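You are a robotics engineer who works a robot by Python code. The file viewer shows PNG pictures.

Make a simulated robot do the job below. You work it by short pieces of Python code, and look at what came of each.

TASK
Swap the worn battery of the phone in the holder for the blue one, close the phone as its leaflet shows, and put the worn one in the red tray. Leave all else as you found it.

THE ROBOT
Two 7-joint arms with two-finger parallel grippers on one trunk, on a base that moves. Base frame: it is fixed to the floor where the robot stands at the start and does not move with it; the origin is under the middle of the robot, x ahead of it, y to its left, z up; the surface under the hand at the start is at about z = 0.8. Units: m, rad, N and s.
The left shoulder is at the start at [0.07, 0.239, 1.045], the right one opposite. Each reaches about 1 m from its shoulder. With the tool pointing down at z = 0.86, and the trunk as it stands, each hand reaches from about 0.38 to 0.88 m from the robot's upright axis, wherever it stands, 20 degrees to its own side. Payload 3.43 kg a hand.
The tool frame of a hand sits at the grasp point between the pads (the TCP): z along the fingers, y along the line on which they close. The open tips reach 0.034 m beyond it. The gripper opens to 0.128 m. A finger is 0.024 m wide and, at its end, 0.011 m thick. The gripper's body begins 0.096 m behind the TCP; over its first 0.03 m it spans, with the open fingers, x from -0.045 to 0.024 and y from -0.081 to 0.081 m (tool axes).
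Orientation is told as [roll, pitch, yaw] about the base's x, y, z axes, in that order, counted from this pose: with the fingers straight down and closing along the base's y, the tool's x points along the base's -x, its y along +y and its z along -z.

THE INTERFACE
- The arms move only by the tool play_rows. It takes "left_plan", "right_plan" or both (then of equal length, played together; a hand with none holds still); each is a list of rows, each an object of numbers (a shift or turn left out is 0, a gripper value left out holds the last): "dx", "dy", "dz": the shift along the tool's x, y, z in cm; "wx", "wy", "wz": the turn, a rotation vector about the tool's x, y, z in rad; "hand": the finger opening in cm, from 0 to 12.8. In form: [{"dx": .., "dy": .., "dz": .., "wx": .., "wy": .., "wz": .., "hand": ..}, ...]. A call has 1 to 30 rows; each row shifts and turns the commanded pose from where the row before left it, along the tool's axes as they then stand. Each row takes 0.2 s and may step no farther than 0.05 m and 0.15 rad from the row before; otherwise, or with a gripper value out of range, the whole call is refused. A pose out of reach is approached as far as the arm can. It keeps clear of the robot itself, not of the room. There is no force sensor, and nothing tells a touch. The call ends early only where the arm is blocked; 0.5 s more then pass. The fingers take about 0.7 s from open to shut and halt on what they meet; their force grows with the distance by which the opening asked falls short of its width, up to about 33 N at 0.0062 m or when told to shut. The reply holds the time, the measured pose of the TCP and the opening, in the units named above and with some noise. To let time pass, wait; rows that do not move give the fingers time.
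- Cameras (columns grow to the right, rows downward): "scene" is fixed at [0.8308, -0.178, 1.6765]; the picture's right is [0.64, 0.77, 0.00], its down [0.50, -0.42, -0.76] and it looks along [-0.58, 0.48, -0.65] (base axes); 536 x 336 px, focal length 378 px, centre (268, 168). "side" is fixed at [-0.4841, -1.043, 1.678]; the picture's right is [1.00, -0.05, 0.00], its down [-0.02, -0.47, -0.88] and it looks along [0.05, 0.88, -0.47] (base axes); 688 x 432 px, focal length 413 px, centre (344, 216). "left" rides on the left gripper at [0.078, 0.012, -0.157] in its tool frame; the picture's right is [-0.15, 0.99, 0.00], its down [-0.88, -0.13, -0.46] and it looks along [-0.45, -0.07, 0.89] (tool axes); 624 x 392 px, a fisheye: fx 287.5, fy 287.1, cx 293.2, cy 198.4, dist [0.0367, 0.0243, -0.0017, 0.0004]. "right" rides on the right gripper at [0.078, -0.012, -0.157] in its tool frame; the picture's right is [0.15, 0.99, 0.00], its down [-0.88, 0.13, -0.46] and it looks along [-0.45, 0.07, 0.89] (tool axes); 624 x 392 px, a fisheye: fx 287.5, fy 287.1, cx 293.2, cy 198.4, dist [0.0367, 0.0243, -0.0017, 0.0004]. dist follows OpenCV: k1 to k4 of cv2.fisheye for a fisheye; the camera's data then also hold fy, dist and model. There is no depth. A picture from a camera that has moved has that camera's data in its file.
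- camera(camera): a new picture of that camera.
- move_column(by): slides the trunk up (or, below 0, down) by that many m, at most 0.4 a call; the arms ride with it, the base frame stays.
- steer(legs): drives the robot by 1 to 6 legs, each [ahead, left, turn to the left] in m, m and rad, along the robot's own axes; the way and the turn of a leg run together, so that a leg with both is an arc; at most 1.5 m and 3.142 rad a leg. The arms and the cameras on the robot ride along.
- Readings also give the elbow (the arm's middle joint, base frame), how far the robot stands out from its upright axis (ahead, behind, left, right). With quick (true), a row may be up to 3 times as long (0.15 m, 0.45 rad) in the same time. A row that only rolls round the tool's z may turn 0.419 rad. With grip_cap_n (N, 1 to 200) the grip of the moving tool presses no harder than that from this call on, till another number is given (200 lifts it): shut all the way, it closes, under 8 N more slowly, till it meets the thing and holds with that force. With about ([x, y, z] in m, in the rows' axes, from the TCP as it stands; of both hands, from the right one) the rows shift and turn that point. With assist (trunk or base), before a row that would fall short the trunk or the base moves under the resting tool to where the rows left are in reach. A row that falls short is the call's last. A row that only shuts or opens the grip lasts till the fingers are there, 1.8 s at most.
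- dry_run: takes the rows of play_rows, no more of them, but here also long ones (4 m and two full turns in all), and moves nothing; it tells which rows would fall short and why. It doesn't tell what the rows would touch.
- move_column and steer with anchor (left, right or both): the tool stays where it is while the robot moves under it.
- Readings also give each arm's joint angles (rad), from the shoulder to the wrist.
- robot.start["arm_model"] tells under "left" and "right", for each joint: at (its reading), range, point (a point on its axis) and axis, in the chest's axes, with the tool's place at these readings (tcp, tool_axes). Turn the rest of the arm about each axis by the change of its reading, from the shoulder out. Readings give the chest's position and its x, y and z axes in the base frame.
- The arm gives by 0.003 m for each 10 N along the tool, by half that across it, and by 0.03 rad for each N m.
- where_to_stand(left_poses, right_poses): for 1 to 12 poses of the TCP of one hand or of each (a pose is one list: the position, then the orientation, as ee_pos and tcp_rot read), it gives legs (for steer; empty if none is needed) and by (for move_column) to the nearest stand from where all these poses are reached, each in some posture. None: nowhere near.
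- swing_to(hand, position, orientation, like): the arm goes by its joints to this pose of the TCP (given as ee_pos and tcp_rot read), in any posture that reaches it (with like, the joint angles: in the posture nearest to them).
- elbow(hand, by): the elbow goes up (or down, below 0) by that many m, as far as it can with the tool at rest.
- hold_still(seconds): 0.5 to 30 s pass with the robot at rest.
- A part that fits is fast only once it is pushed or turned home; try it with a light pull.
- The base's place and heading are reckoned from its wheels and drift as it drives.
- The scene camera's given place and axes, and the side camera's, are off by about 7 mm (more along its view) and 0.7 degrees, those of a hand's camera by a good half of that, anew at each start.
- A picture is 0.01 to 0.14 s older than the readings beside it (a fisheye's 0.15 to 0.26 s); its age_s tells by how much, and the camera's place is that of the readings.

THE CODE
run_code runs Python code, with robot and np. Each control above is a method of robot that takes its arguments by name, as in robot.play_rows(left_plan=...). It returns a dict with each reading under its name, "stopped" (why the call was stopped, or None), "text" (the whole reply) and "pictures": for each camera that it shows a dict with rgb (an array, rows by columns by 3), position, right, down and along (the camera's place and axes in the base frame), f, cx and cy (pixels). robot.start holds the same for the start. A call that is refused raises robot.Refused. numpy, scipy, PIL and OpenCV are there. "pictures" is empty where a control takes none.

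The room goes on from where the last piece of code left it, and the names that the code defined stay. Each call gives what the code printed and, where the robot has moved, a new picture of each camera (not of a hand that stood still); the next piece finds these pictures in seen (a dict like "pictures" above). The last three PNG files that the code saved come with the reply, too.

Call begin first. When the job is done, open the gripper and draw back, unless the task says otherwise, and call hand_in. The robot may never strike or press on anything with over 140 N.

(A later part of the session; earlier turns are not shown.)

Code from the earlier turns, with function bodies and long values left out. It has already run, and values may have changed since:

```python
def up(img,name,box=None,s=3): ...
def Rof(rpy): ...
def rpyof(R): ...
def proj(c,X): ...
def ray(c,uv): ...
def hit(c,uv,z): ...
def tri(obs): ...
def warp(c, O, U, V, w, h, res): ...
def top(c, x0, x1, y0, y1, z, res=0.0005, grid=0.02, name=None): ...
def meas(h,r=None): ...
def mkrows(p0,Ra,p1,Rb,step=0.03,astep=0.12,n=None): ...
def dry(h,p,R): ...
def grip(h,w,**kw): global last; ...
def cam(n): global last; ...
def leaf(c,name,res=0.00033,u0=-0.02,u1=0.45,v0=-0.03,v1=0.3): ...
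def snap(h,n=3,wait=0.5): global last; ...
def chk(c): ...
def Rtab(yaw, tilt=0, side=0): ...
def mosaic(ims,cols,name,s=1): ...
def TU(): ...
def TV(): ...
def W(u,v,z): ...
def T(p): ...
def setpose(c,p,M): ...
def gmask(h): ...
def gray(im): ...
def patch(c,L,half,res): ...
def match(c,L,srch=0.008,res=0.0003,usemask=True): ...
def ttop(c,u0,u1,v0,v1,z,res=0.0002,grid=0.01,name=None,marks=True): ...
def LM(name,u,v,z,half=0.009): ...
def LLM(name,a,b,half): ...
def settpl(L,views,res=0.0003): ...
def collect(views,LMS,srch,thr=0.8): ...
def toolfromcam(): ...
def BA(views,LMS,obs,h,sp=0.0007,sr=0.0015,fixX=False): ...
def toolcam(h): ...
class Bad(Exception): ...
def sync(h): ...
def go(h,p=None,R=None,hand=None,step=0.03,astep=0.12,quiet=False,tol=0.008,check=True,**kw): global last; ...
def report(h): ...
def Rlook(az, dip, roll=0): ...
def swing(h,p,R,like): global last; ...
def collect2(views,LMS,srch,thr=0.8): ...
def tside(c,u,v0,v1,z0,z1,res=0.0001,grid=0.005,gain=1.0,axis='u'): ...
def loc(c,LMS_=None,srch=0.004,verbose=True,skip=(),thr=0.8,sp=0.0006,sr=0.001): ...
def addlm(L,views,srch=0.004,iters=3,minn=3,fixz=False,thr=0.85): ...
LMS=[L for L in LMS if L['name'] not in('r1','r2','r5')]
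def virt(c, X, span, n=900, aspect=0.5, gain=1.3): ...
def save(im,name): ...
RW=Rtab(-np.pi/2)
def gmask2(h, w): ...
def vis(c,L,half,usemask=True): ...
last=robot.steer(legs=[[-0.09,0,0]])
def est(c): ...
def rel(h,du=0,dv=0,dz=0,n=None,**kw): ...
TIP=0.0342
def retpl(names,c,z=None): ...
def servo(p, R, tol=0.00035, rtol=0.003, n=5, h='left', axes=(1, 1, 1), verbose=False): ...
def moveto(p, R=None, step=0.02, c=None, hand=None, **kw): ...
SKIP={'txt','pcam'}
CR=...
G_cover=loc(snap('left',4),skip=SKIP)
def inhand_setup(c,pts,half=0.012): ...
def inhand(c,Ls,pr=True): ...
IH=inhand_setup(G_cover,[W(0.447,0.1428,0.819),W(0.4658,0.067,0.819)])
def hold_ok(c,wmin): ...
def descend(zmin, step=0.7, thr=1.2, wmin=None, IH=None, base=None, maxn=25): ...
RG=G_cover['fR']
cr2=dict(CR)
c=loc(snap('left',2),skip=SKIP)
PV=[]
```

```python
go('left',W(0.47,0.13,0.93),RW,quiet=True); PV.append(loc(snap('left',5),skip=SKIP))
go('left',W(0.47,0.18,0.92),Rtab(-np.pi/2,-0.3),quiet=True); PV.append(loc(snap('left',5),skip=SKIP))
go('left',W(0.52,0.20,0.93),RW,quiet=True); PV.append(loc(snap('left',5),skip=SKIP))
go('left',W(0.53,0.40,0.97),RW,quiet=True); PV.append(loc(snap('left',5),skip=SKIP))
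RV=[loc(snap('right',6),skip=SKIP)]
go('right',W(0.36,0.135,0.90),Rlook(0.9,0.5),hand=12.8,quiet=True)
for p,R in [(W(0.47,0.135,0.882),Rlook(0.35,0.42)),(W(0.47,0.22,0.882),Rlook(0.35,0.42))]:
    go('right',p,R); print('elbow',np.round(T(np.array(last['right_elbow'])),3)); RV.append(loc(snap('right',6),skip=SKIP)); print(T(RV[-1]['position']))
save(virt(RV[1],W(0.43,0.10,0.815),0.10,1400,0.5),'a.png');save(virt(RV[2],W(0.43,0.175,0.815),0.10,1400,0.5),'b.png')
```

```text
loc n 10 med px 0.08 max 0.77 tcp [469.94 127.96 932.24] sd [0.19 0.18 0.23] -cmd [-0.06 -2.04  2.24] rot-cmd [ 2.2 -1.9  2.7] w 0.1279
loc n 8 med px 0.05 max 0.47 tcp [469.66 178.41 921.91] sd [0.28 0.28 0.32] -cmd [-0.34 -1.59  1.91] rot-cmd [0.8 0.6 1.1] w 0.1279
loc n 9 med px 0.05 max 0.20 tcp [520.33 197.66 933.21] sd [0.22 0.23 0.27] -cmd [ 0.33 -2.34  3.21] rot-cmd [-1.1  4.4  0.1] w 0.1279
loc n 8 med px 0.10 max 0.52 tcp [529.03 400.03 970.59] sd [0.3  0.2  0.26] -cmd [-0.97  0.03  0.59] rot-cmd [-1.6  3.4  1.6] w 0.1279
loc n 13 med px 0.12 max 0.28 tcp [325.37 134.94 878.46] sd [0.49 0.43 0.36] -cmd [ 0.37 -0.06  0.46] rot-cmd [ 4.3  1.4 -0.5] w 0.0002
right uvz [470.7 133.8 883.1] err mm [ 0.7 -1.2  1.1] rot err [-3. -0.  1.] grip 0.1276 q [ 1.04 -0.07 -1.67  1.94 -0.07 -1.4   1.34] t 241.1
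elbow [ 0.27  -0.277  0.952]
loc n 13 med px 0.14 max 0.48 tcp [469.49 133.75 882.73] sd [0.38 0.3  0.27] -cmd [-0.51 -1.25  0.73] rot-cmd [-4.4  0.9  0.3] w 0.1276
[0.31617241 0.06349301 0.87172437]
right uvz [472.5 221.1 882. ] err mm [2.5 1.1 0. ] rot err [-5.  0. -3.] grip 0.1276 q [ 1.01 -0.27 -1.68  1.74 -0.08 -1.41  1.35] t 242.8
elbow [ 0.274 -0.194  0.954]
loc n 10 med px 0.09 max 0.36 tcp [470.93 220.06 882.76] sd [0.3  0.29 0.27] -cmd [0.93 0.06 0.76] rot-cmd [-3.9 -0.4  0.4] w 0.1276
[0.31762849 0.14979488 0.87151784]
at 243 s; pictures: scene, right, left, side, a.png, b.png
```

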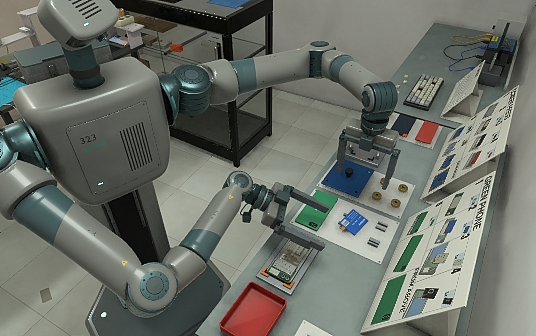

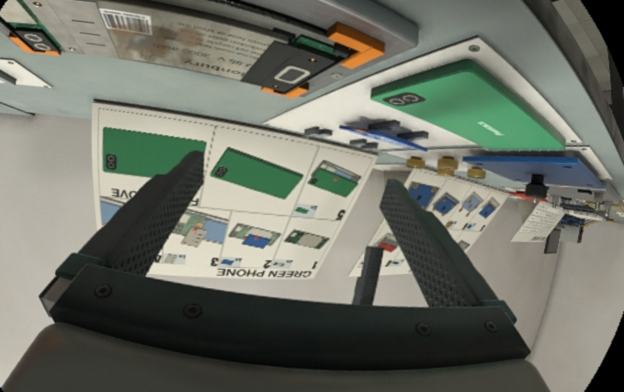

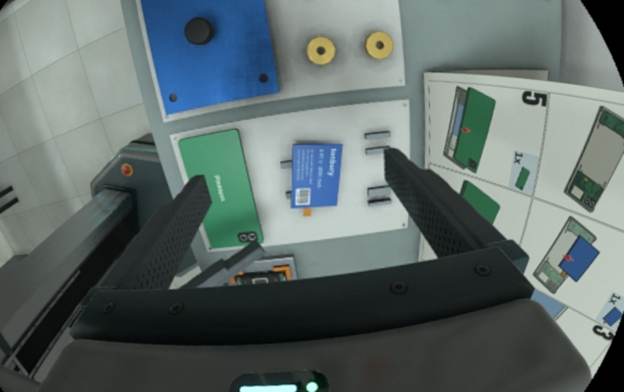

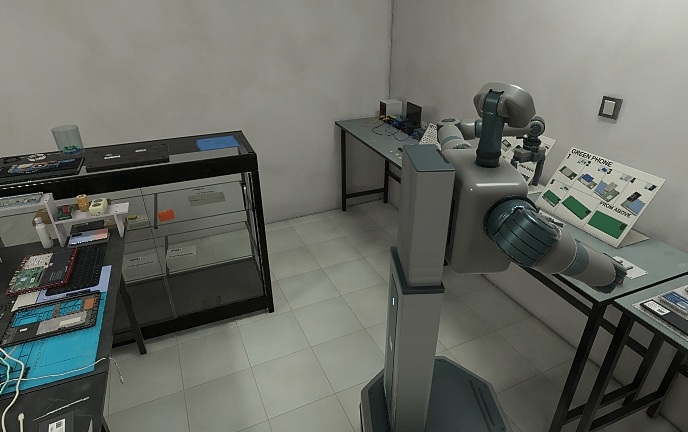

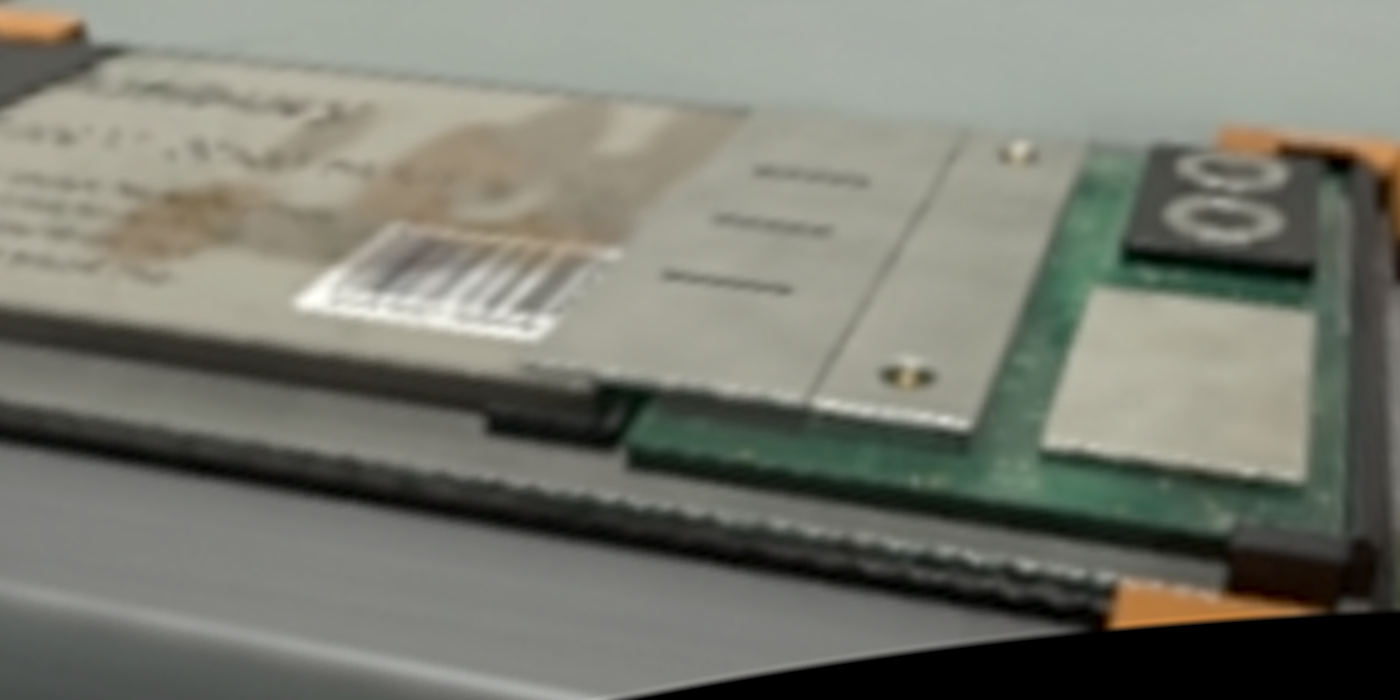

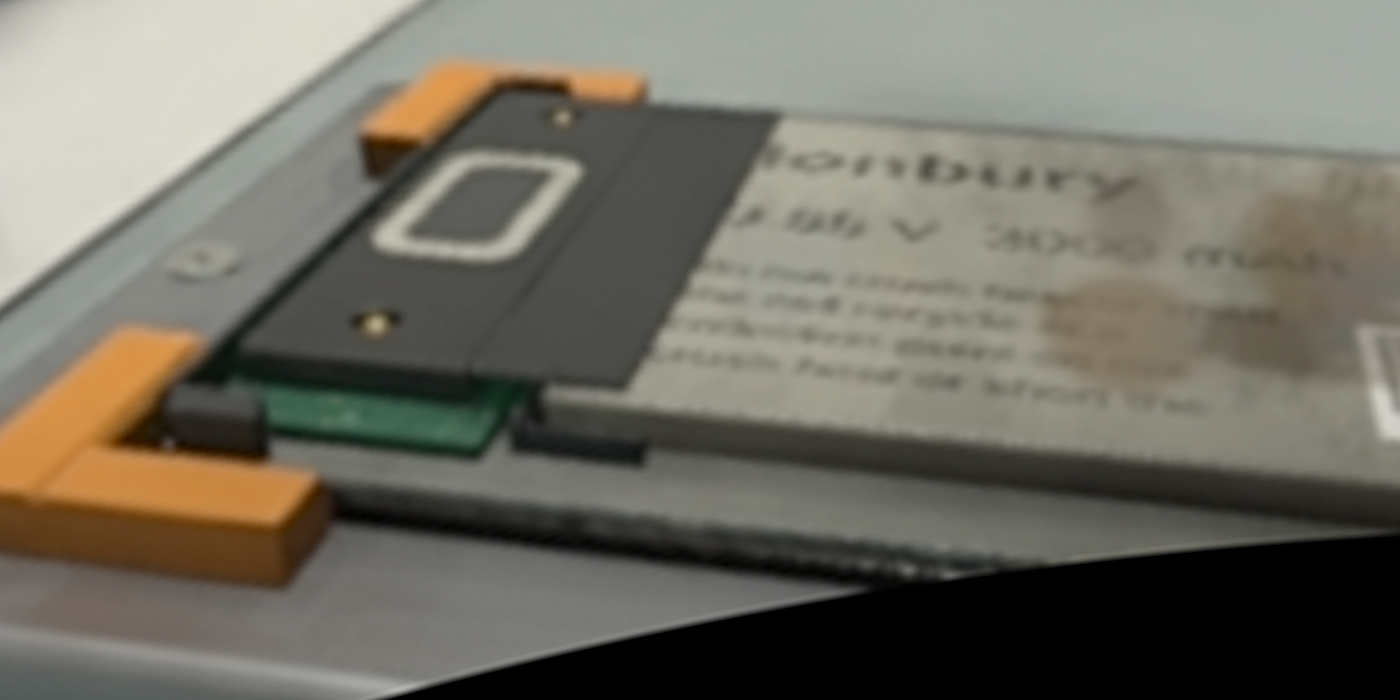

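```python
LMS=[L for L in LMS if L['name'] not in('txt','pcam')]+[]
new=[LM('cm',0.467,0.0655,0.8175,0.0095),LM('chip',0.4335,0.0665,0.816,0.0135),LM('slit',0.4485,0.0995,0.8175,0.008),LM('slit2',0.4365,0.0995,0.8175,0.007),LM('bar',0.433,0.1215,0.8168,0.0095),LM('ring',0.4487,0.197,0.8175,0.0125),LM('wtxt',0.466,0.160,0.8168,0.012)]
sk={'k1','k2','k3','k4'}
for c in PV: loc(c,skip=sk,verbose=False)
for L in new:
    L['minc']=0.25
    o=addlm(L,PV[:-1]+RV,thr=0.8)
    print(L['name'],None if o is None else (np.round(T(L['X'])*1000,2),L['n'],round(L['err'],2)))
    if o is not None: LMS.append(L)
for it in range(2):
    for c in PV+RV: loc(c,skip=sk,verbose=it==1)
    for L in new:
        if 'n' in L: addlm(L,PV[:-1]+RV,thr=0.8); 
for L in new: print(L['name'],np.round(T(L['X'])*1000,2),L.get('n'),L.get('err'))
mosaic([tside(RV[1],0.4196,0.055,0.135,0.806,0.822,0.00005,0.002,1.8),tside(RV[1],0.4163,0.055,0.135,0.806,0.822,0.00005,0.002,1.8),tside(RV[2],0.4198,0.14,0.22,0.806,0.822,0.00005,0.002,2.0),tside(RV[2],0.4166,0.14,0.22,0.806,0.822,0.00005,0.002,2.0)],1,'a.png')
```

```text
cm (array([467.02,  65.89, 816.65]), 4, np.float64(0.31))
chip (array([434.57,  68.77, 816.7 ]), 6, np.float64(0.38))
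slit (array([448.35, 101.03, 817.43]), 6, np.float64(0.33))
slit2 None
bar (array([431.94, 122.45, 816.74]), 9, np.float64(0.39))
ring (array([448.24, 197.65, 816.69]), 3, np.float64(0.39))
wtxt None
loc n 8 med px 0.07 max 1.09 tcp [447.99 188.19 877.11] sd [0.11 0.16 0.23] -cmd [-1.01 -1.81  2.11] rot-cmd [ 2.4 -0.8  3.2] w 0.1279
loc n 7 med px 0.10 max 0.89 tcp [448.94  97.68 862.4 ] sd [0.11 0.11 0.25] -cmd [-0.06 -2.32  0.4 ] rot-cmd [ 2.5 -0.5  4.2] w 0.1279
loc n 7 med px 0.05 max 0.27 tcp [448.87  37.2  886.88] sd [0.11 0.11 0.27] -cmd [-0.13 -2.8   1.88] rot-cmd [ 2.4 -0.3  4.3] w 0.1279
loc n 11 med px 0.12 max 1.16 tcp [470.1  127.65 932.34] sd [0.18 0.2  0.23] -cmd [ 0.1  -2.35  2.34] rot-cmd [ 2.1 -1.3  3.6] w 0.1279
loc n 12 med px 0.09 max 0.58 tcp [470.   178.27 921.8 ] sd [0.16 0.22 0.2 ] -cmd [ 0.   -1.73  1.8 ] rot-cmd [0.2 1.1 1.1] w 0.1279
loc n 13 med px 0.09 max 0.44 tcp [520.5  197.27 933.03] sd [0.18 0.2  0.18] -cmd [ 0.5  -2.73  3.03] rot-cmd [-0.8  4.3  1.5] w 0.1279
loc n 8 med px 0.10 max 0.52 tcp [529.03 400.03 970.59] sd [0.3  0.2  0.26] -cmd [-0.97  0.03  0.59] rot-cmd [-1.6  3.4  1.6] w 0.1279
loc n 15 med px 0.16 max 0.44 tcp [325.24 134.87 878.01] sd [0.34 0.38 0.27] -cmd [ 0.24 -0.13  0.01] rot-cmd [ 4.8  0.5 -0.6] w 0.0002
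loc n 15 med px 0.15 max 0.51 tcp [469.48 133.18 882.6 ] sd [0.19 0.15 0.14] -cmd [-0.52 -1.82  0.6 ] rot-cmd [-4.1  0.6  2. ] w 0.1276
loc n 13 med px 0.14 max 2.46 tcp [471.35 219.65 882.93] sd [0.17 0.08 0.11] -cmd [ 1.35 -0.35  0.93] rot-cmd [-3.5  0.2  1.7] w 0.1276
cm [467.    66.43 817.19] 4 0.08713734978197916
chip [437.69  69.23 816.6 ] 7 0.20109001838172094
slit [448.17 102.   817.5 ] 7 0.20730210382041292
slit2 [436.5  99.5 817.5] None None
bar [431.55 122.66 816.69] 9 0.11397542344024268
ring [448.43 197.7  817.18] 3 0.07737407820974883
wtxt [466.  160.  816.8] None None
at 243 s; pictures: a.png
```

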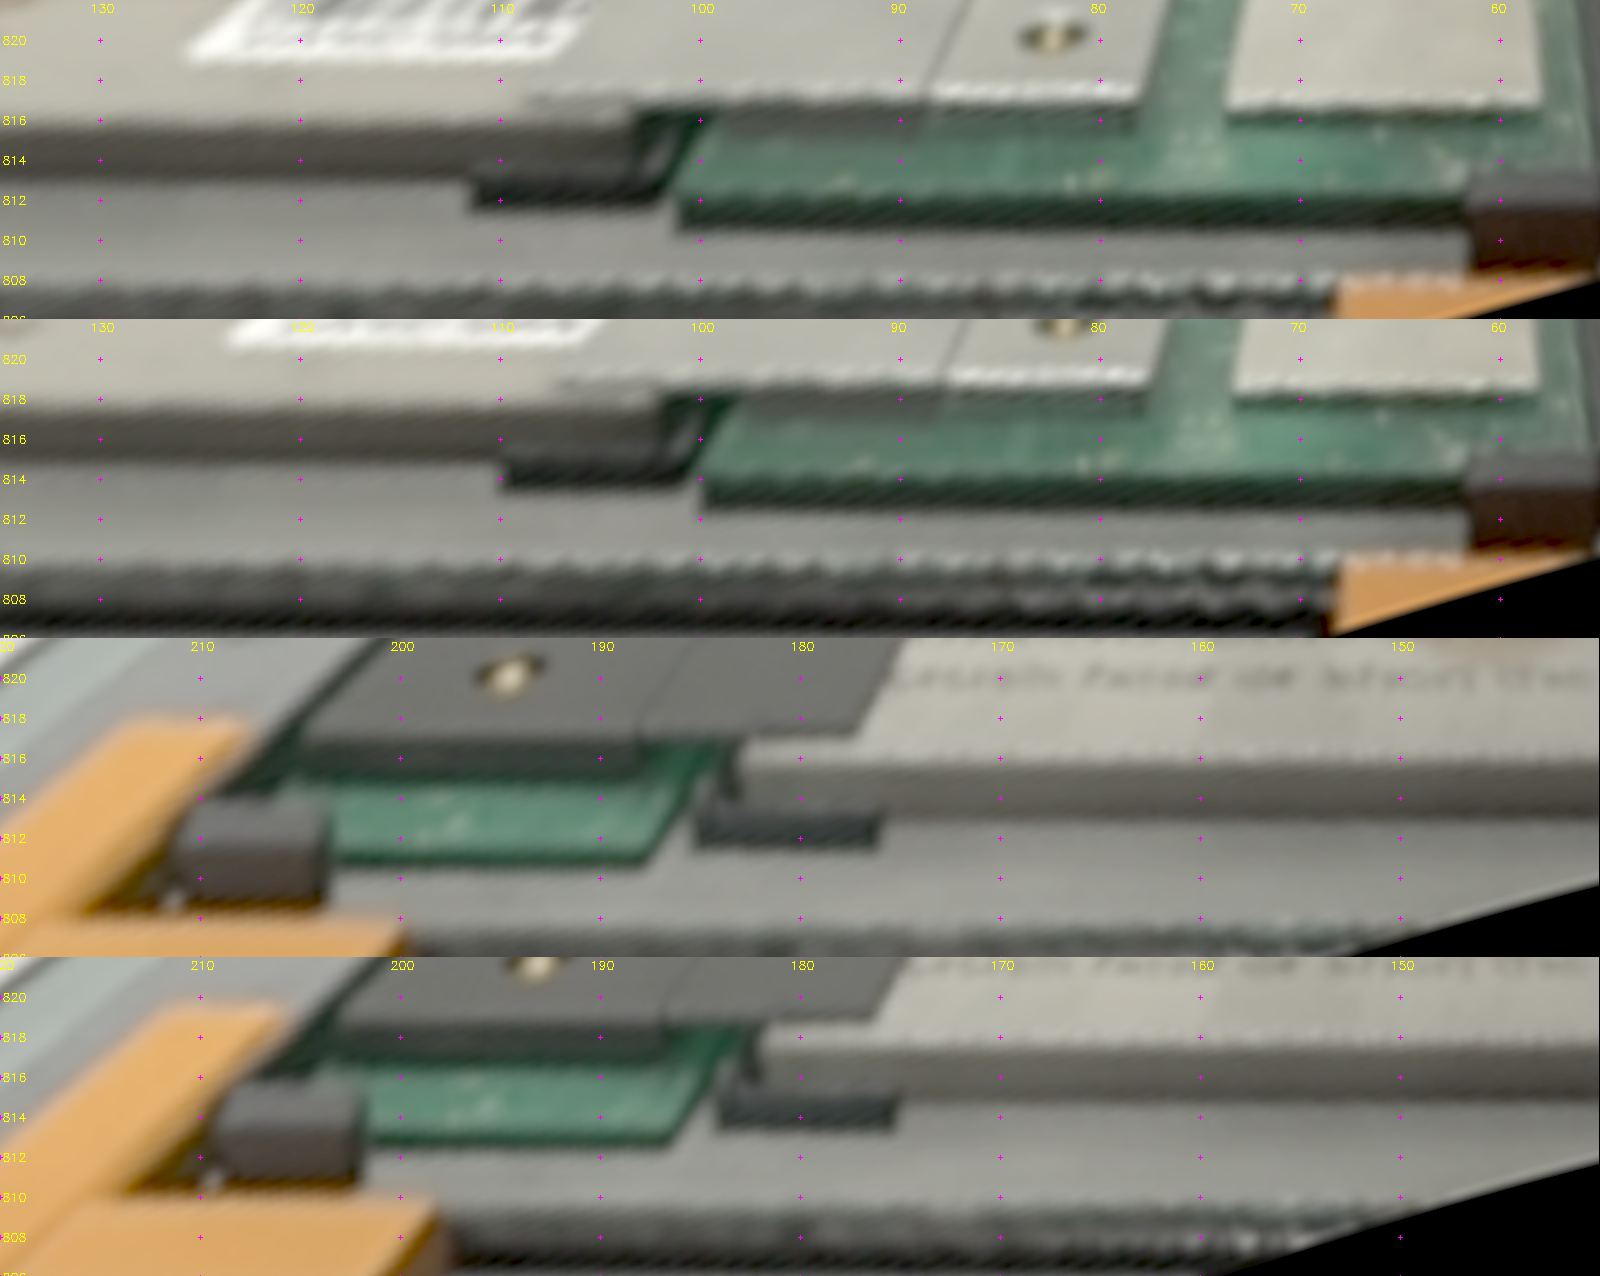

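```python
LMS=[L for L in LMS if L['name'] not in('chip',)]
go('right',W(0.36,0.20,0.89),Rlook(0.8,0.5),hand=0,quiet=True)
OBS2=(W(0.35,0.215,0.874),Rlook(1.05,0.5))
go('right',*OBS2)
def tcp_for_corner(u,v,z,R,x=0.012): return W(u,v,z)-R@np.array([x,0,TIP])
RS=Rtab(-np.pi/2,-0.14)
pS=tcp_for_corner(0.4484,0.1983,0.8145,RS); print(T(pS))
go('left',W(0.47,0.25,0.93),RS,hand=6.3,quiet=True)
go('left',pS+[0,0,0.012],RS,quiet=True)
SKIP={'k1','k2','k3','k4'}
c=loc(snap('left',5),skip=SKIP); print(c['ob']); retpl(('k1','k2'),c,0.8142); SKIP={'k3','k4'}
LASTC=servo(pS+[0,0,0.005],RS,rtol=0.004,n=4)
CR=loc(snap('right',5),skip={'k1','k2','k3','k4'}); save(virt(CR,W(0.435,0.19,0.818),0.10,1300,0.55),'a.png')
ttop(LASTC,0.395,0.502,0.13,0.235,0.817,0.000125,0.01,'b.png');
```

```text
right uvz [351.  215.3 875.5] err mm [1.  0.3 1.5] rot err [-1. -3.  1.] grip 0.0 q [ 1.18 -0.04 -1.79  2.05  0.24 -0.88  1.09] t 246.5
[0.4484     0.19118978 0.8500399 ]
loc n 8 med px 0.10 max 1.22 tcp [446.66 189.12 863.05] sd [0.12 0.16 0.21] -cmd [-1.74 -2.07  1.01] rot-cmd [-0.5  2.8  3.4] w 0.0629
[('A1', array([-0.09, -0.34])), ('A3', array([ 0.45, -1.22])), ('lc1', array([-0.23,  0.02])), ('g1', array([0.06, 0.09])), ('g4', array([ 0.01, -0.05])), ('slit', array([0.1 , 0.52])), ('bar', array([-0.02,  0.14])), ('ring', array([-0.16,  0.04]))]
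servo it 4 tcp [448.72 191.63 854.55] err [ 0.32  0.44 -0.49] rot [-5.4 -1.8 -1.9] n 8 w 0.0629
loc n 9 med px 0.13 max 0.34 tcp [349.25 214.22 875.07] sd [0.38 0.36 0.26] -cmd [-0.75 -0.78  1.07] rot-cmd [-2.  -2.1  0.6] w 0.0
at 256 s; pictures: scene, right, left, side, a.png, b.png
```

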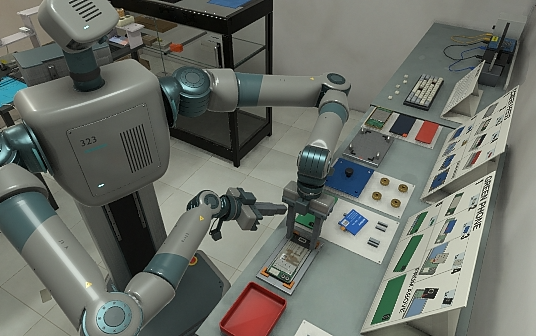

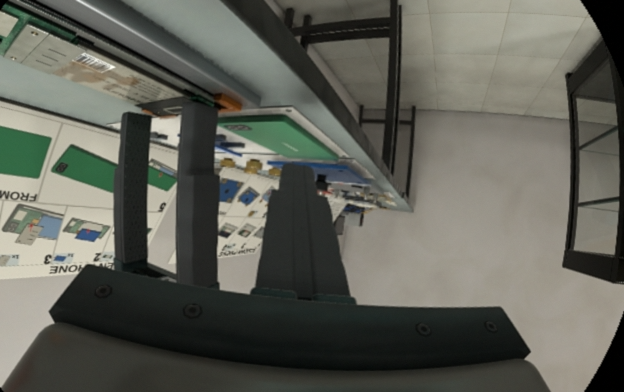

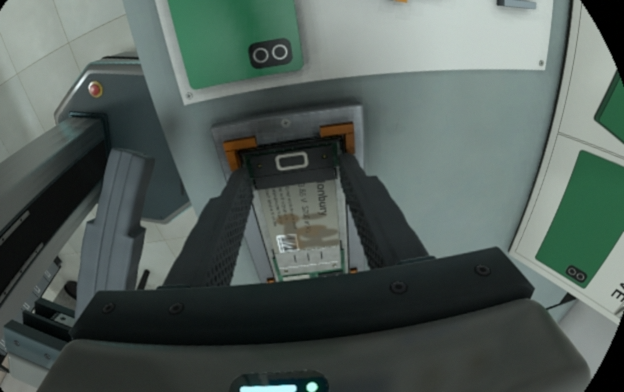

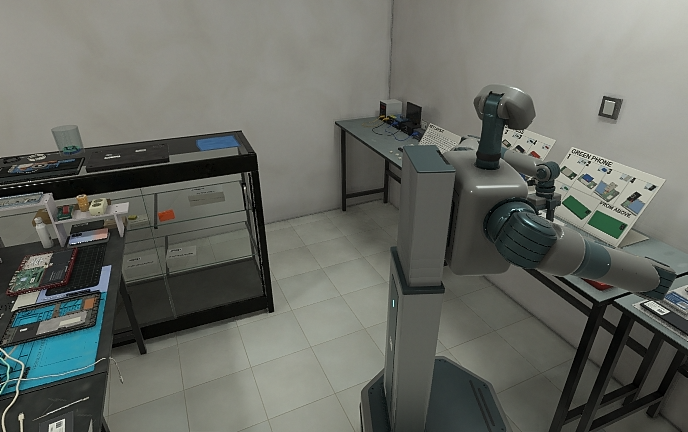

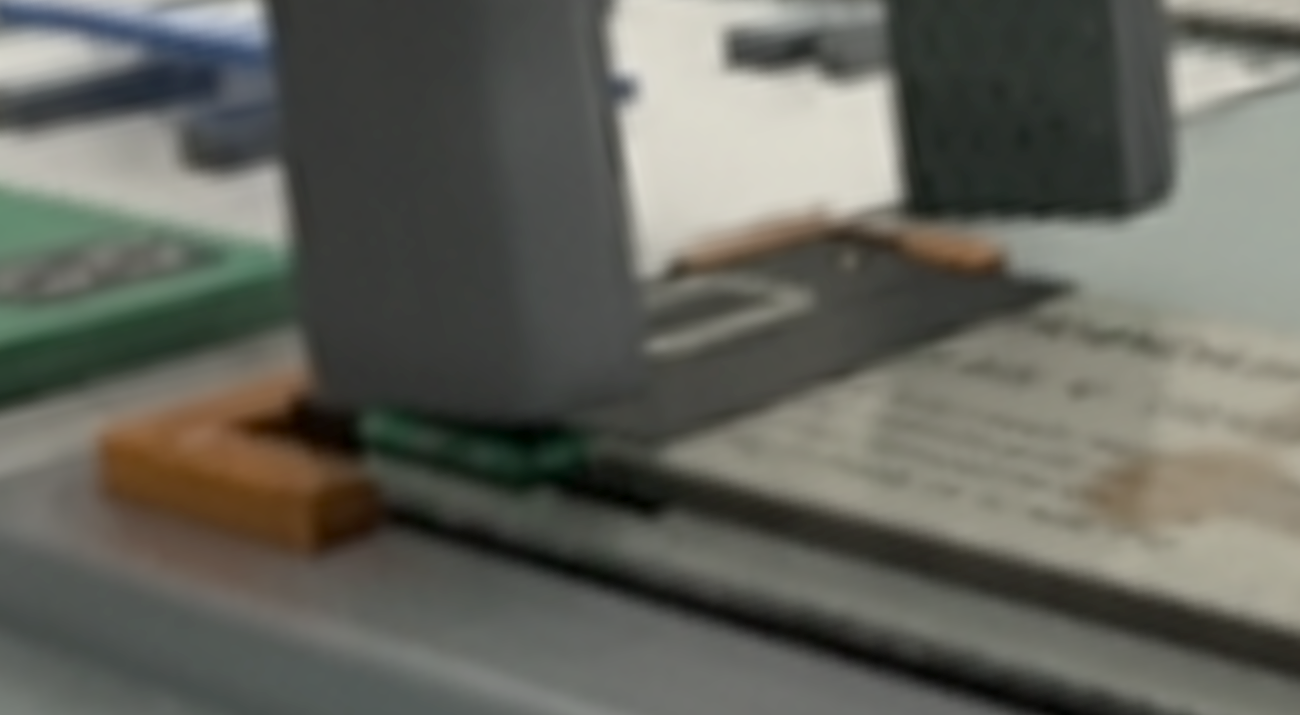

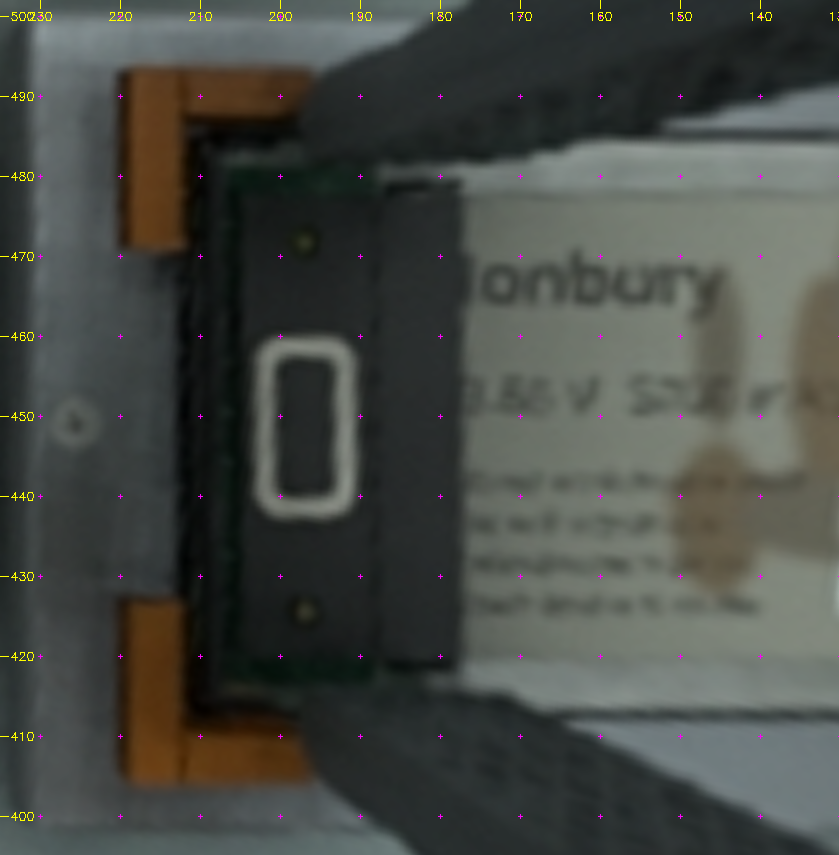

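```python
SKIP={'k3','k4','A3','A4'}
moveto(pS+[0,0,0.0015],step=0.002)
LASTC=servo(pS+[0,0,0.0012],RS,rtol=0.007,n=3,verbose=True)
LASTC=descend(pS[2]+0.0002,step=0.5)
print('corner',np.round(T(LASTC['fp']+LASTC['fR']@[0.012,0,TIP])*1000,2))
def obs(X,span,name=None,n=3,aspect=0.55,px=1300):
    cr2=dict(CR);cr2['rgb']=snap('right',n,wait=0)['rgb']; im=virt(cr2,X,span,px,aspect,1.5)
    if name: save(im,name)
    return im
obs(W(0.435,0.19,0.818),0.10,'a.png');
```

```text
loc n 7 med px 0.09 max 0.34 tcp [447.85 190.65 851.32] sd [0.1  0.14 0.21] -cmd [-0.6  -1.58  0.99] rot-cmd [-0.1  0.7  1.9] w 0.0629
loc n 8 med px 0.05 max 0.33 tcp [448.87 191.11 851.12] sd [0.09 0.13 0.2 ] -cmd [-0.13 -1.66  0.88] rot-cmd [0.1 0.8 1.5] w 0.0629
loc n 8 med px 0.05 max 0.48 tcp [448.35 191.44 851.58] sd [0.08 0.14 0.2 ] -cmd [-0.32 -1.38  1.25] rot-cmd [0.2 0.6 2. ] w 0.0629
servo it 2 tcp [448.35 191.44 851.58] err [-0.05  0.25  0.34] rot [-3.6 -1.7 -1.7] n 8 w 0.0629
loc n 8 med px 0.05 max 0.42 tcp [448.3  191.42 851.51] sd [0.09 0.14 0.2 ] -cmd [-0.37 -1.41  1.18] rot-cmd [0.3 0.7 2. ] w 0.0629
loc n 8 med px 0.06 max 0.38 tcp [448.3  191.4  851.52] sd [0.09 0.14 0.2 ] -cmd [-0.37 -1.43  1.69] rot-cmd [0.2 0.6 2. ] w 0.0629
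loc n 8 med px 0.09 max 0.59 tcp [448.06 192.32 851.35] sd [0.09 0.14 0.22] -cmd [-0.61 -0.51  2.02] rot-cmd [0.5 0.6 1.8] w 0.0629
loc n 7 med px 0.08 max 0.32 tcp [447.61 191.96 850.39] sd [0.1  0.14 0.21] -cmd [-1.06 -0.87  1.56] rot-cmd [0.9 0.9 1.2] w 0.0625
loc n 7 med px 0.07 max 0.32 tcp [448.37 191.13 850.36] sd [0.09 0.13 0.21] -cmd [-0.3  -1.7   2.03] rot-cmd [0.4 1.5 1.1] w 0.0627
loc n 7 med px 0.07 max 0.33 tcp [448.42 191.1  850.28] sd [0.09 0.13 0.21] -cmd [-0.26 -1.72  2.45] rot-cmd [0.3 1.8 1.2] w 0.0627
loc n 8 med px 0.08 max 0.33 tcp [448.44 191.23 850.43] sd [0.09 0.13 0.19] -cmd [-0.23 -1.6   3.1 ] rot-cmd [-1.7  2.3  0.9] w 0.0627
contact 1.41
corner [448.45 198.14 814.85]
at 265 s; pictures: scene, left, side, a.png
```

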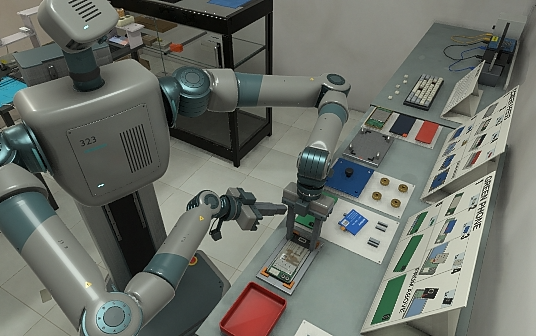

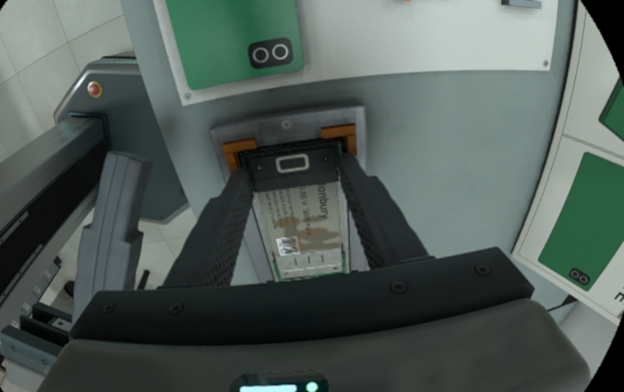

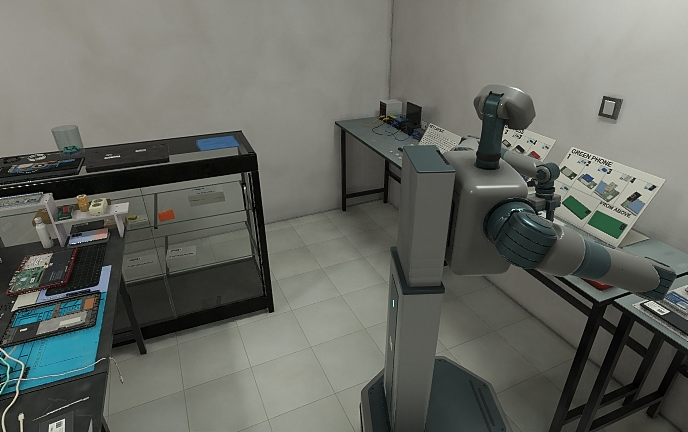

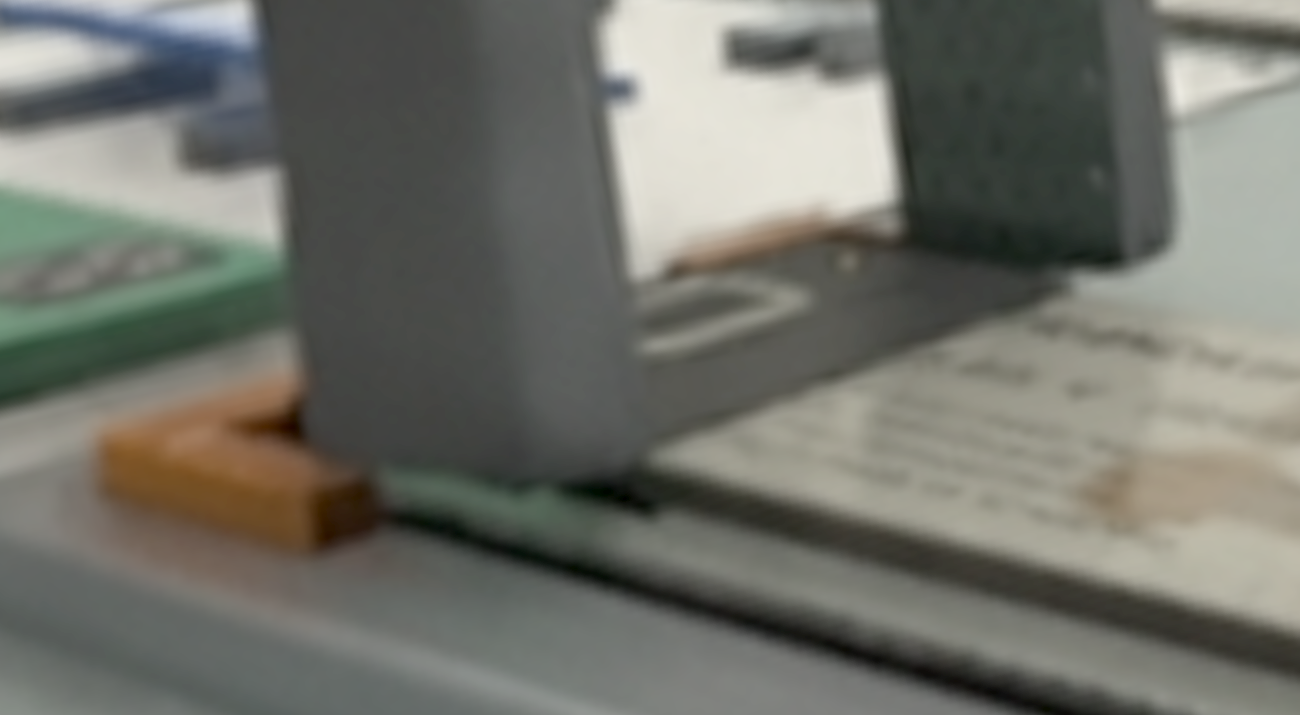

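```python
rel('left',dz=1.0)
c=loc(snap('left',2),skip=SKIP)
grip('left',0,grip_cap_n=15)
G_spk=loc(snap('left',6),skip=SKIP)
IHs=inhand_setup(G_spk,[W(0.4487,0.197,0.8172)],0.0125)+inhand_setup(G_spk,[W(0.4257,0.197,0.8172),W(0.4715,0.197,0.8172)],0.0035)
SKIP={'k3','k4','A3','A4','ring'}
ims=[obs(W(0.435,0.19,0.818),0.10,aspect=0.4)]
z0=G_spk['fp'][2]
if G_spk['w']>0.055:
  for i in range(7):
    rel('left',dz=0.9)
    c=loc(snap('left',2),skip=SKIP); inhand(c,IHs)
    if c['w']<0.055 or c['fp'][2]-z0>0.002: break
ims.append(obs(W(0.435,0.19,0.818),0.10,aspect=0.4)); mosaic(ims,1,'a.png')
```

```text
loc n 7 med px 0.08 max 0.27 tcp [448.39 191.26 850.43] sd [0.09 0.13 0.19] -cmd [-0.28 -1.57  2.1 ] rot-cmd [-2.2  2.2  1.4] w 0.0626
left uvz [450.1 192.4 850. ] err mm [ 1.5 -0.4  1.7] rot err [-1.  2.  3.] grip 0.0575 q [ 1.11  1.21 -1.28  2.26  1.39 -1.42 -0.22] t 267.1
loc n 8 med px 0.08 max 0.36 tcp [448.5  191.68 850.56] sd [0.09 0.14 0.19] -cmd [-0.17 -1.15  2.23] rot-cmd [-2.   2.4  2.3] w 0.0575
loc n 6 med px 0.08 max 0.38 tcp [448.49 191.63 850.5 ] sd [0.11 0.14 0.2 ] -cmd [-0.18 -1.2   1.27] rot-cmd [-1.4  2.1  2.2] w 0.0575
   inhand px [(array([0.  , 0.01]), 1.0), (array([-0.13, -0.01]), 0.99), (array([ 0.  , -0.02]), 0.99)]
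loc n 7 med px 0.10 max 0.31 tcp [448.11 191.19 851.42] sd [0.1  0.15 0.2 ] -cmd [-0.56 -1.64  1.29] rot-cmd [-1.1  4.   1.8] w 0.0575
   inhand px [(array([-0.  , -0.01]), 1.0), (array([ 0.71, -1.36]), 0.91), (array([ 0.39, -1.25]), 0.82)]
loc n 7 med px 0.05 max 0.33 tcp [448.35 191.1  852.86] sd [0.1  0.14 0.2 ] -cmd [-0.32 -1.73  1.83] rot-cmd [-2.1  4.2  2.3] w 0.0575
   inhand px [(array([-0.01, -0.  ]), 0.99), (array([ 1.19, -1.8 ]), 0.68), None]
at 270 s; pictures: scene, left, side, a.png
```

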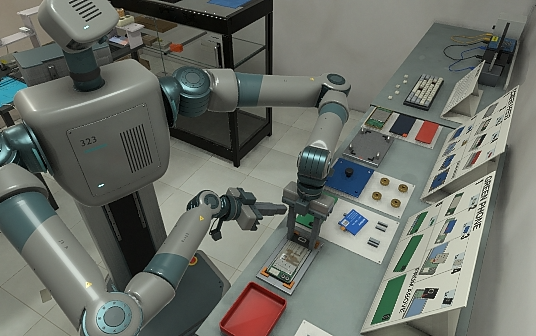

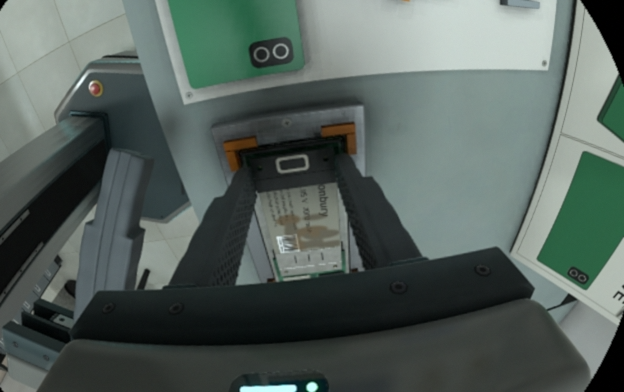

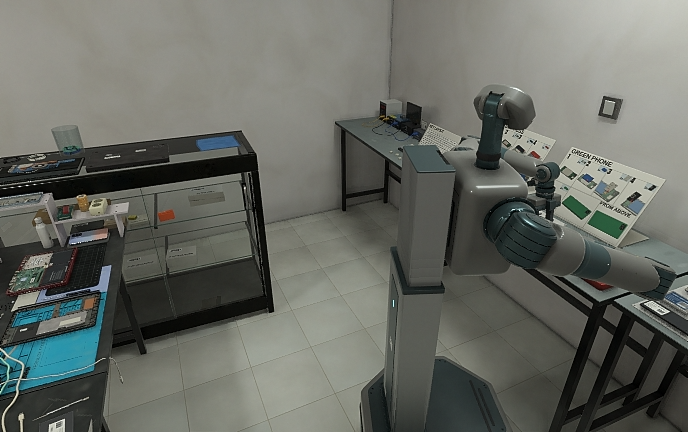

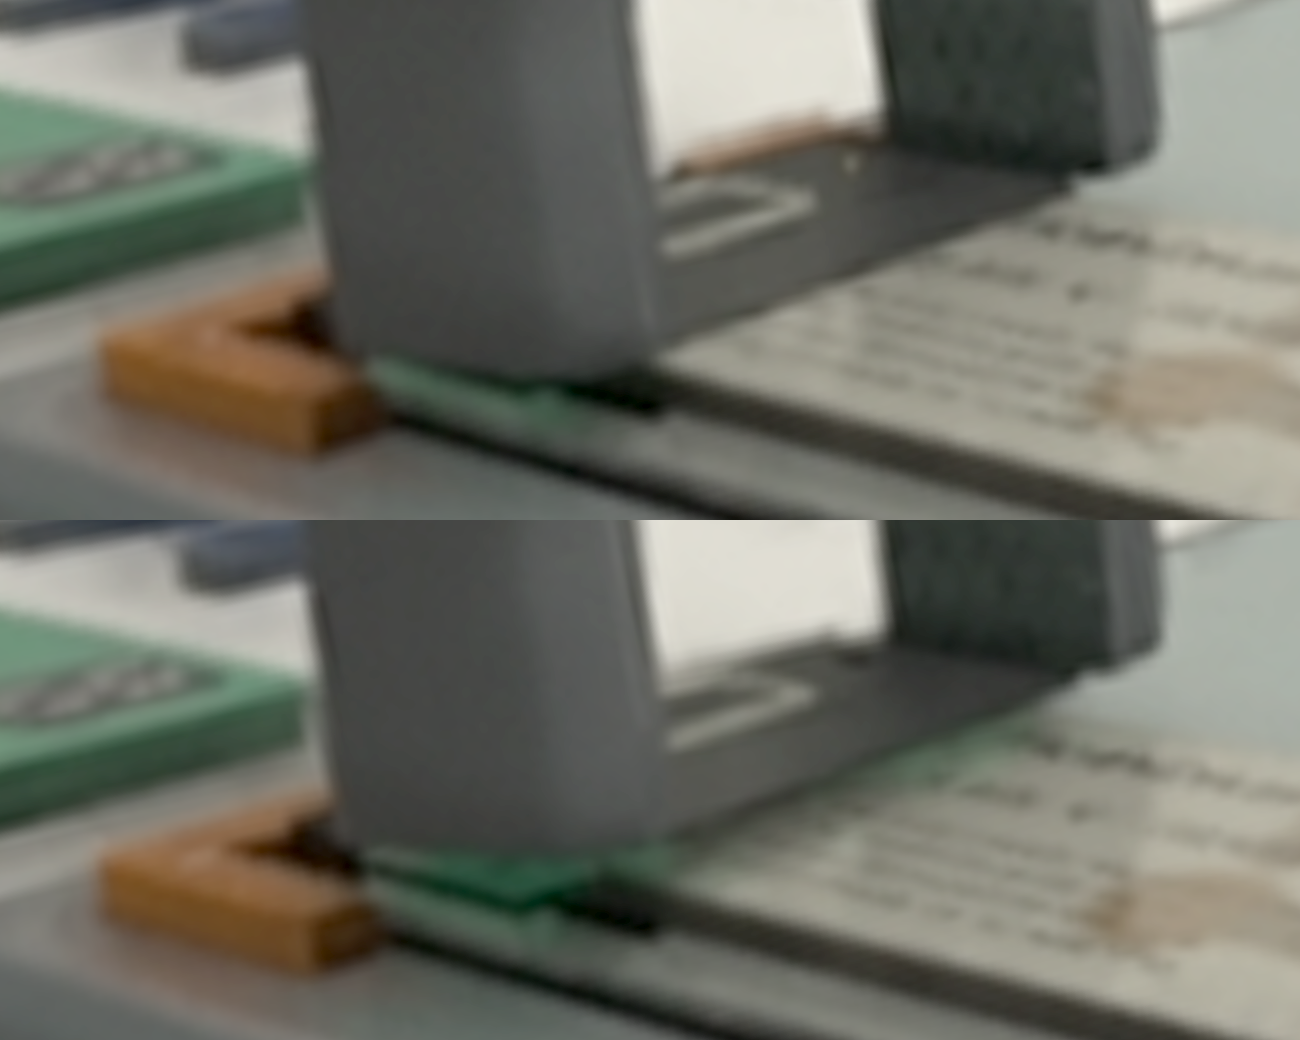

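```python
IHs=IHs[:1]
for d in [(0,0,4),(0,0,6),(90,0,0),(85,20,0),(0,50,0),(0,46,0)]:
    rel('left',*d,step=0.008 if d[2]==0 else 0.003)
    c=loc(snap('left',2),skip=SKIP); inhand(c,IHs); hold_ok(c,0.055)
LASTC=c
tS=G_spk['fp']+W(0.1753,0.1158,-0.0073)
LASTC=servo(tS+[0,0,0.008],G_spk['fR'],tol=0.0007,rtol=0.006,n=3); print(LASTC['ob'])
ttop(LASTC,0.56,0.68,0.26,0.41,0.8175,0.000125,0.01,'a.png');
```

```text
loc n 7 med px 0.10 max 0.28 tcp [448.82 191.29 856.62] sd [0.11 0.15 0.21] -cmd [ 0.15 -1.54  1.59] rot-cmd [-1.7  4.4  2.5] w 0.0575
   inhand px [(array([-0.01,  0.  ]), 0.99)]
loc n 8 med px 0.05 max 0.32 tcp [448.24 191.66 862.95] sd [0.11 0.15 0.2 ] -cmd [-0.43 -1.17  1.92] rot-cmd [-1.9  3.8  2.7] w 0.0575
   inhand px [(array([-0.02,  0.  ]), 0.99)]
loc n 7 med px 0.16 max 0.31 tcp [537.99 190.64 862.94] sd [0.17 0.13 0.18] -cmd [-0.68 -2.19  1.91] rot-cmd [1.2 0.1 1.9] w 0.0575
   inhand px [(array([-0.01,  0.03]), 0.98)]
loc n 5 med px 0.08 max 0.36 tcp [622.93 210.72 861.93] sd [0.17 0.12 0.23] -cmd [-0.74 -2.11  0.9 ] rot-cmd [0.2 0.6 2.3] w 0.0575
   inhand px [(array([-0.04,  0.03]), 0.98)]
loc n 3 med px 0.02 max 0.04 tcp [622.53 261.79 861.57] sd [0.13 0.07 0.15] -cmd [-1.14 -1.04  0.54] rot-cmd [1.2 0.7 2.7] w 0.0575
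   inhand px [(array([-0.03,  0.1 ]), 0.93)]
loc n 4 med px 0.03 max 0.52 tcp [623.05 307.33 861.12] sd [0.13 0.09 0.15] -cmd [-0.62 -1.5   0.09] rot-cmd [1.  0.5 2.3] w 0.0575
   inhand px [(array([-0.04,  0.02]), 0.99)]
servo it 1 tcp [623.63 307.33 851.66] err [-0.17 -0.14  0.4 ] rot [ 3.2 -2.1  0.2] n 4 w 0.0575
[('qr', array([-0.1 ,  0.01])), ('lc3', array([0.  , 0.69])), ('g5', array([ 0.09, -0.13])), ('g6', array([-0.05, -0.17]))]
at 286 s; pictures: scene, left, side, a.png
```

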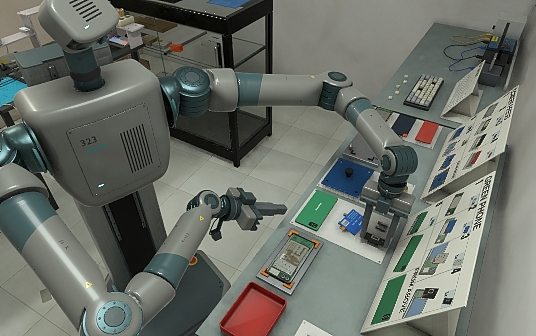

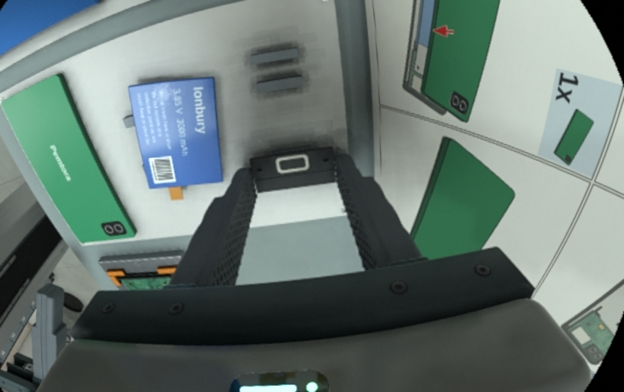

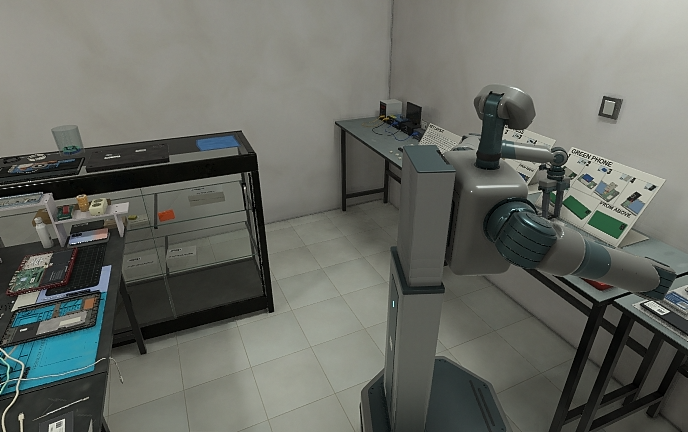

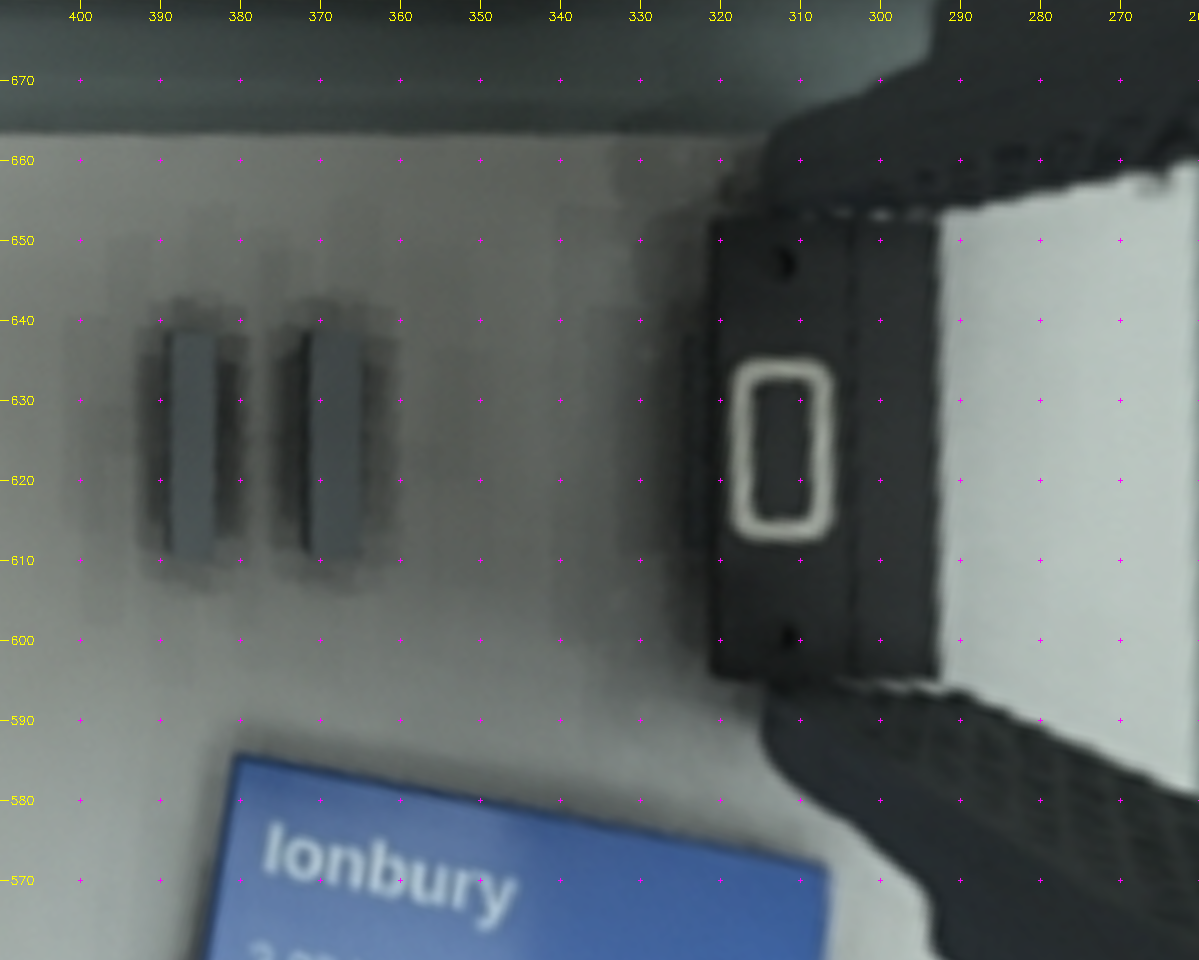

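```python
moveto(tS+[0,0,0.002],step=0.003)
LASTC=servo(tS+[0,0,0.002],G_spk['fR'],tol=0.0006,rtol=0.007,n=2)
LASTC=descend(tS[2]-0.002,step=0.6,thr=1.1,IH=IHs,wmin=0.055)
rel('left',dz=1.0); P_spk=loc(snap('left',4),skip=SKIP); inhand(P_spk,IHs)
grip('left',6.3,grip_cap_n=200)
c=loc(snap('left',3),skip=SKIP); inhand(c,IHs)
rel('left',dz=12,step=0.004)
c=loc(snap('left',4),skip=SKIP);ttop(c,0.56,0.68,0.26,0.41,0.81,0.000125,0.01,'a.png');
```

```text
servo it 0 tcp [623.96 307.96 845.75] err [0.16 0.48 0.49] rot [ 2.7 -1.9  0.1] n 4 w 0.0575
loc n 4 med px 0.11 max 0.71 tcp [623.94 307.93 845.75] sd [0.18 0.11 0.19] -cmd [-0.71 -1.15  0.95] rot-cmd [0.6 0.5 2.4] w 0.0575
   inhand px [(array([-0.05,  0.03]), 0.99)]
loc n 4 med px 0.09 max 0.62 tcp [623.37 307.49 844.41] sd [0.13 0.09 0.15] -cmd [-1.28 -1.6   0.2 ] rot-cmd [0.4 1.2 2. ] w 0.0575
   inhand px [(array([-0.04,  0.04]), 0.98)]
loc n 4 med px 0.11 max 0.65 tcp [623.58 307.47 844.38] sd [0.14 0.09 0.15] -cmd [-1.07 -1.62  0.78] rot-cmd [0.1 1.5 2. ] w 0.0575
   inhand px [(array([-0.04,  0.03]), 0.98)]
loc n 4 med px 0.11 max 0.67 tcp [623.63 307.49 844.33] sd [0.14 0.1  0.16] -cmd [-1.02 -1.6   1.33] rot-cmd [-0.2  1.6  1.9] w 0.0575
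   inhand px [(array([-0.05,  0.04]), 0.98)]
loc n 4 med px 0.11 max 0.66 tcp [623.7  307.49 844.35] sd [0.14 0.09 0.15] -cmd [-0.96 -1.6   1.95] rot-cmd [-0.2  1.6  1.9] w 0.0575
   inhand px [(array([-0.05,  0.04]), 0.98)]
contact 1.17
loc n 4 med px 0.11 max 0.65 tcp [623.75 307.47 844.35] sd [0.14 0.09 0.15] -cmd [-0.91 -1.61  0.95] rot-cmd [-0.2  1.6  2. ] w 0.0575
   inhand px [(array([-0.04,  0.04]), 0.98)]
left uvz [625.2 307.7 844. ] err mm [ 0.6 -1.4  0.6] rot err [-2.  2.  2.] grip 0.063 q [ 1.17  1.2  -1.25  1.62  1.53 -1.42 -0.84] t 293.5
loc n 4 med px 0.12 max 0.60 tcp [624.12 307.56 843.93] sd [0.14 0.09 0.15] -cmd [-0.53 -1.53  0.52] rot-cmd [-1.7  2.7  1.2] w 0.063
   inhand px [(array([-0.6 , -0.22]), 0.98)]
loc n 4 med px 0.08 max 0.55 tcp [623.76 308.05 856.02] sd [0.14 0.1  0.15] -cmd [-0.9  -1.04  0.61] rot-cmd [0.3 3.3 1.5] w 0.063
at 296 s; pictures: scene, left, side, a.png
```

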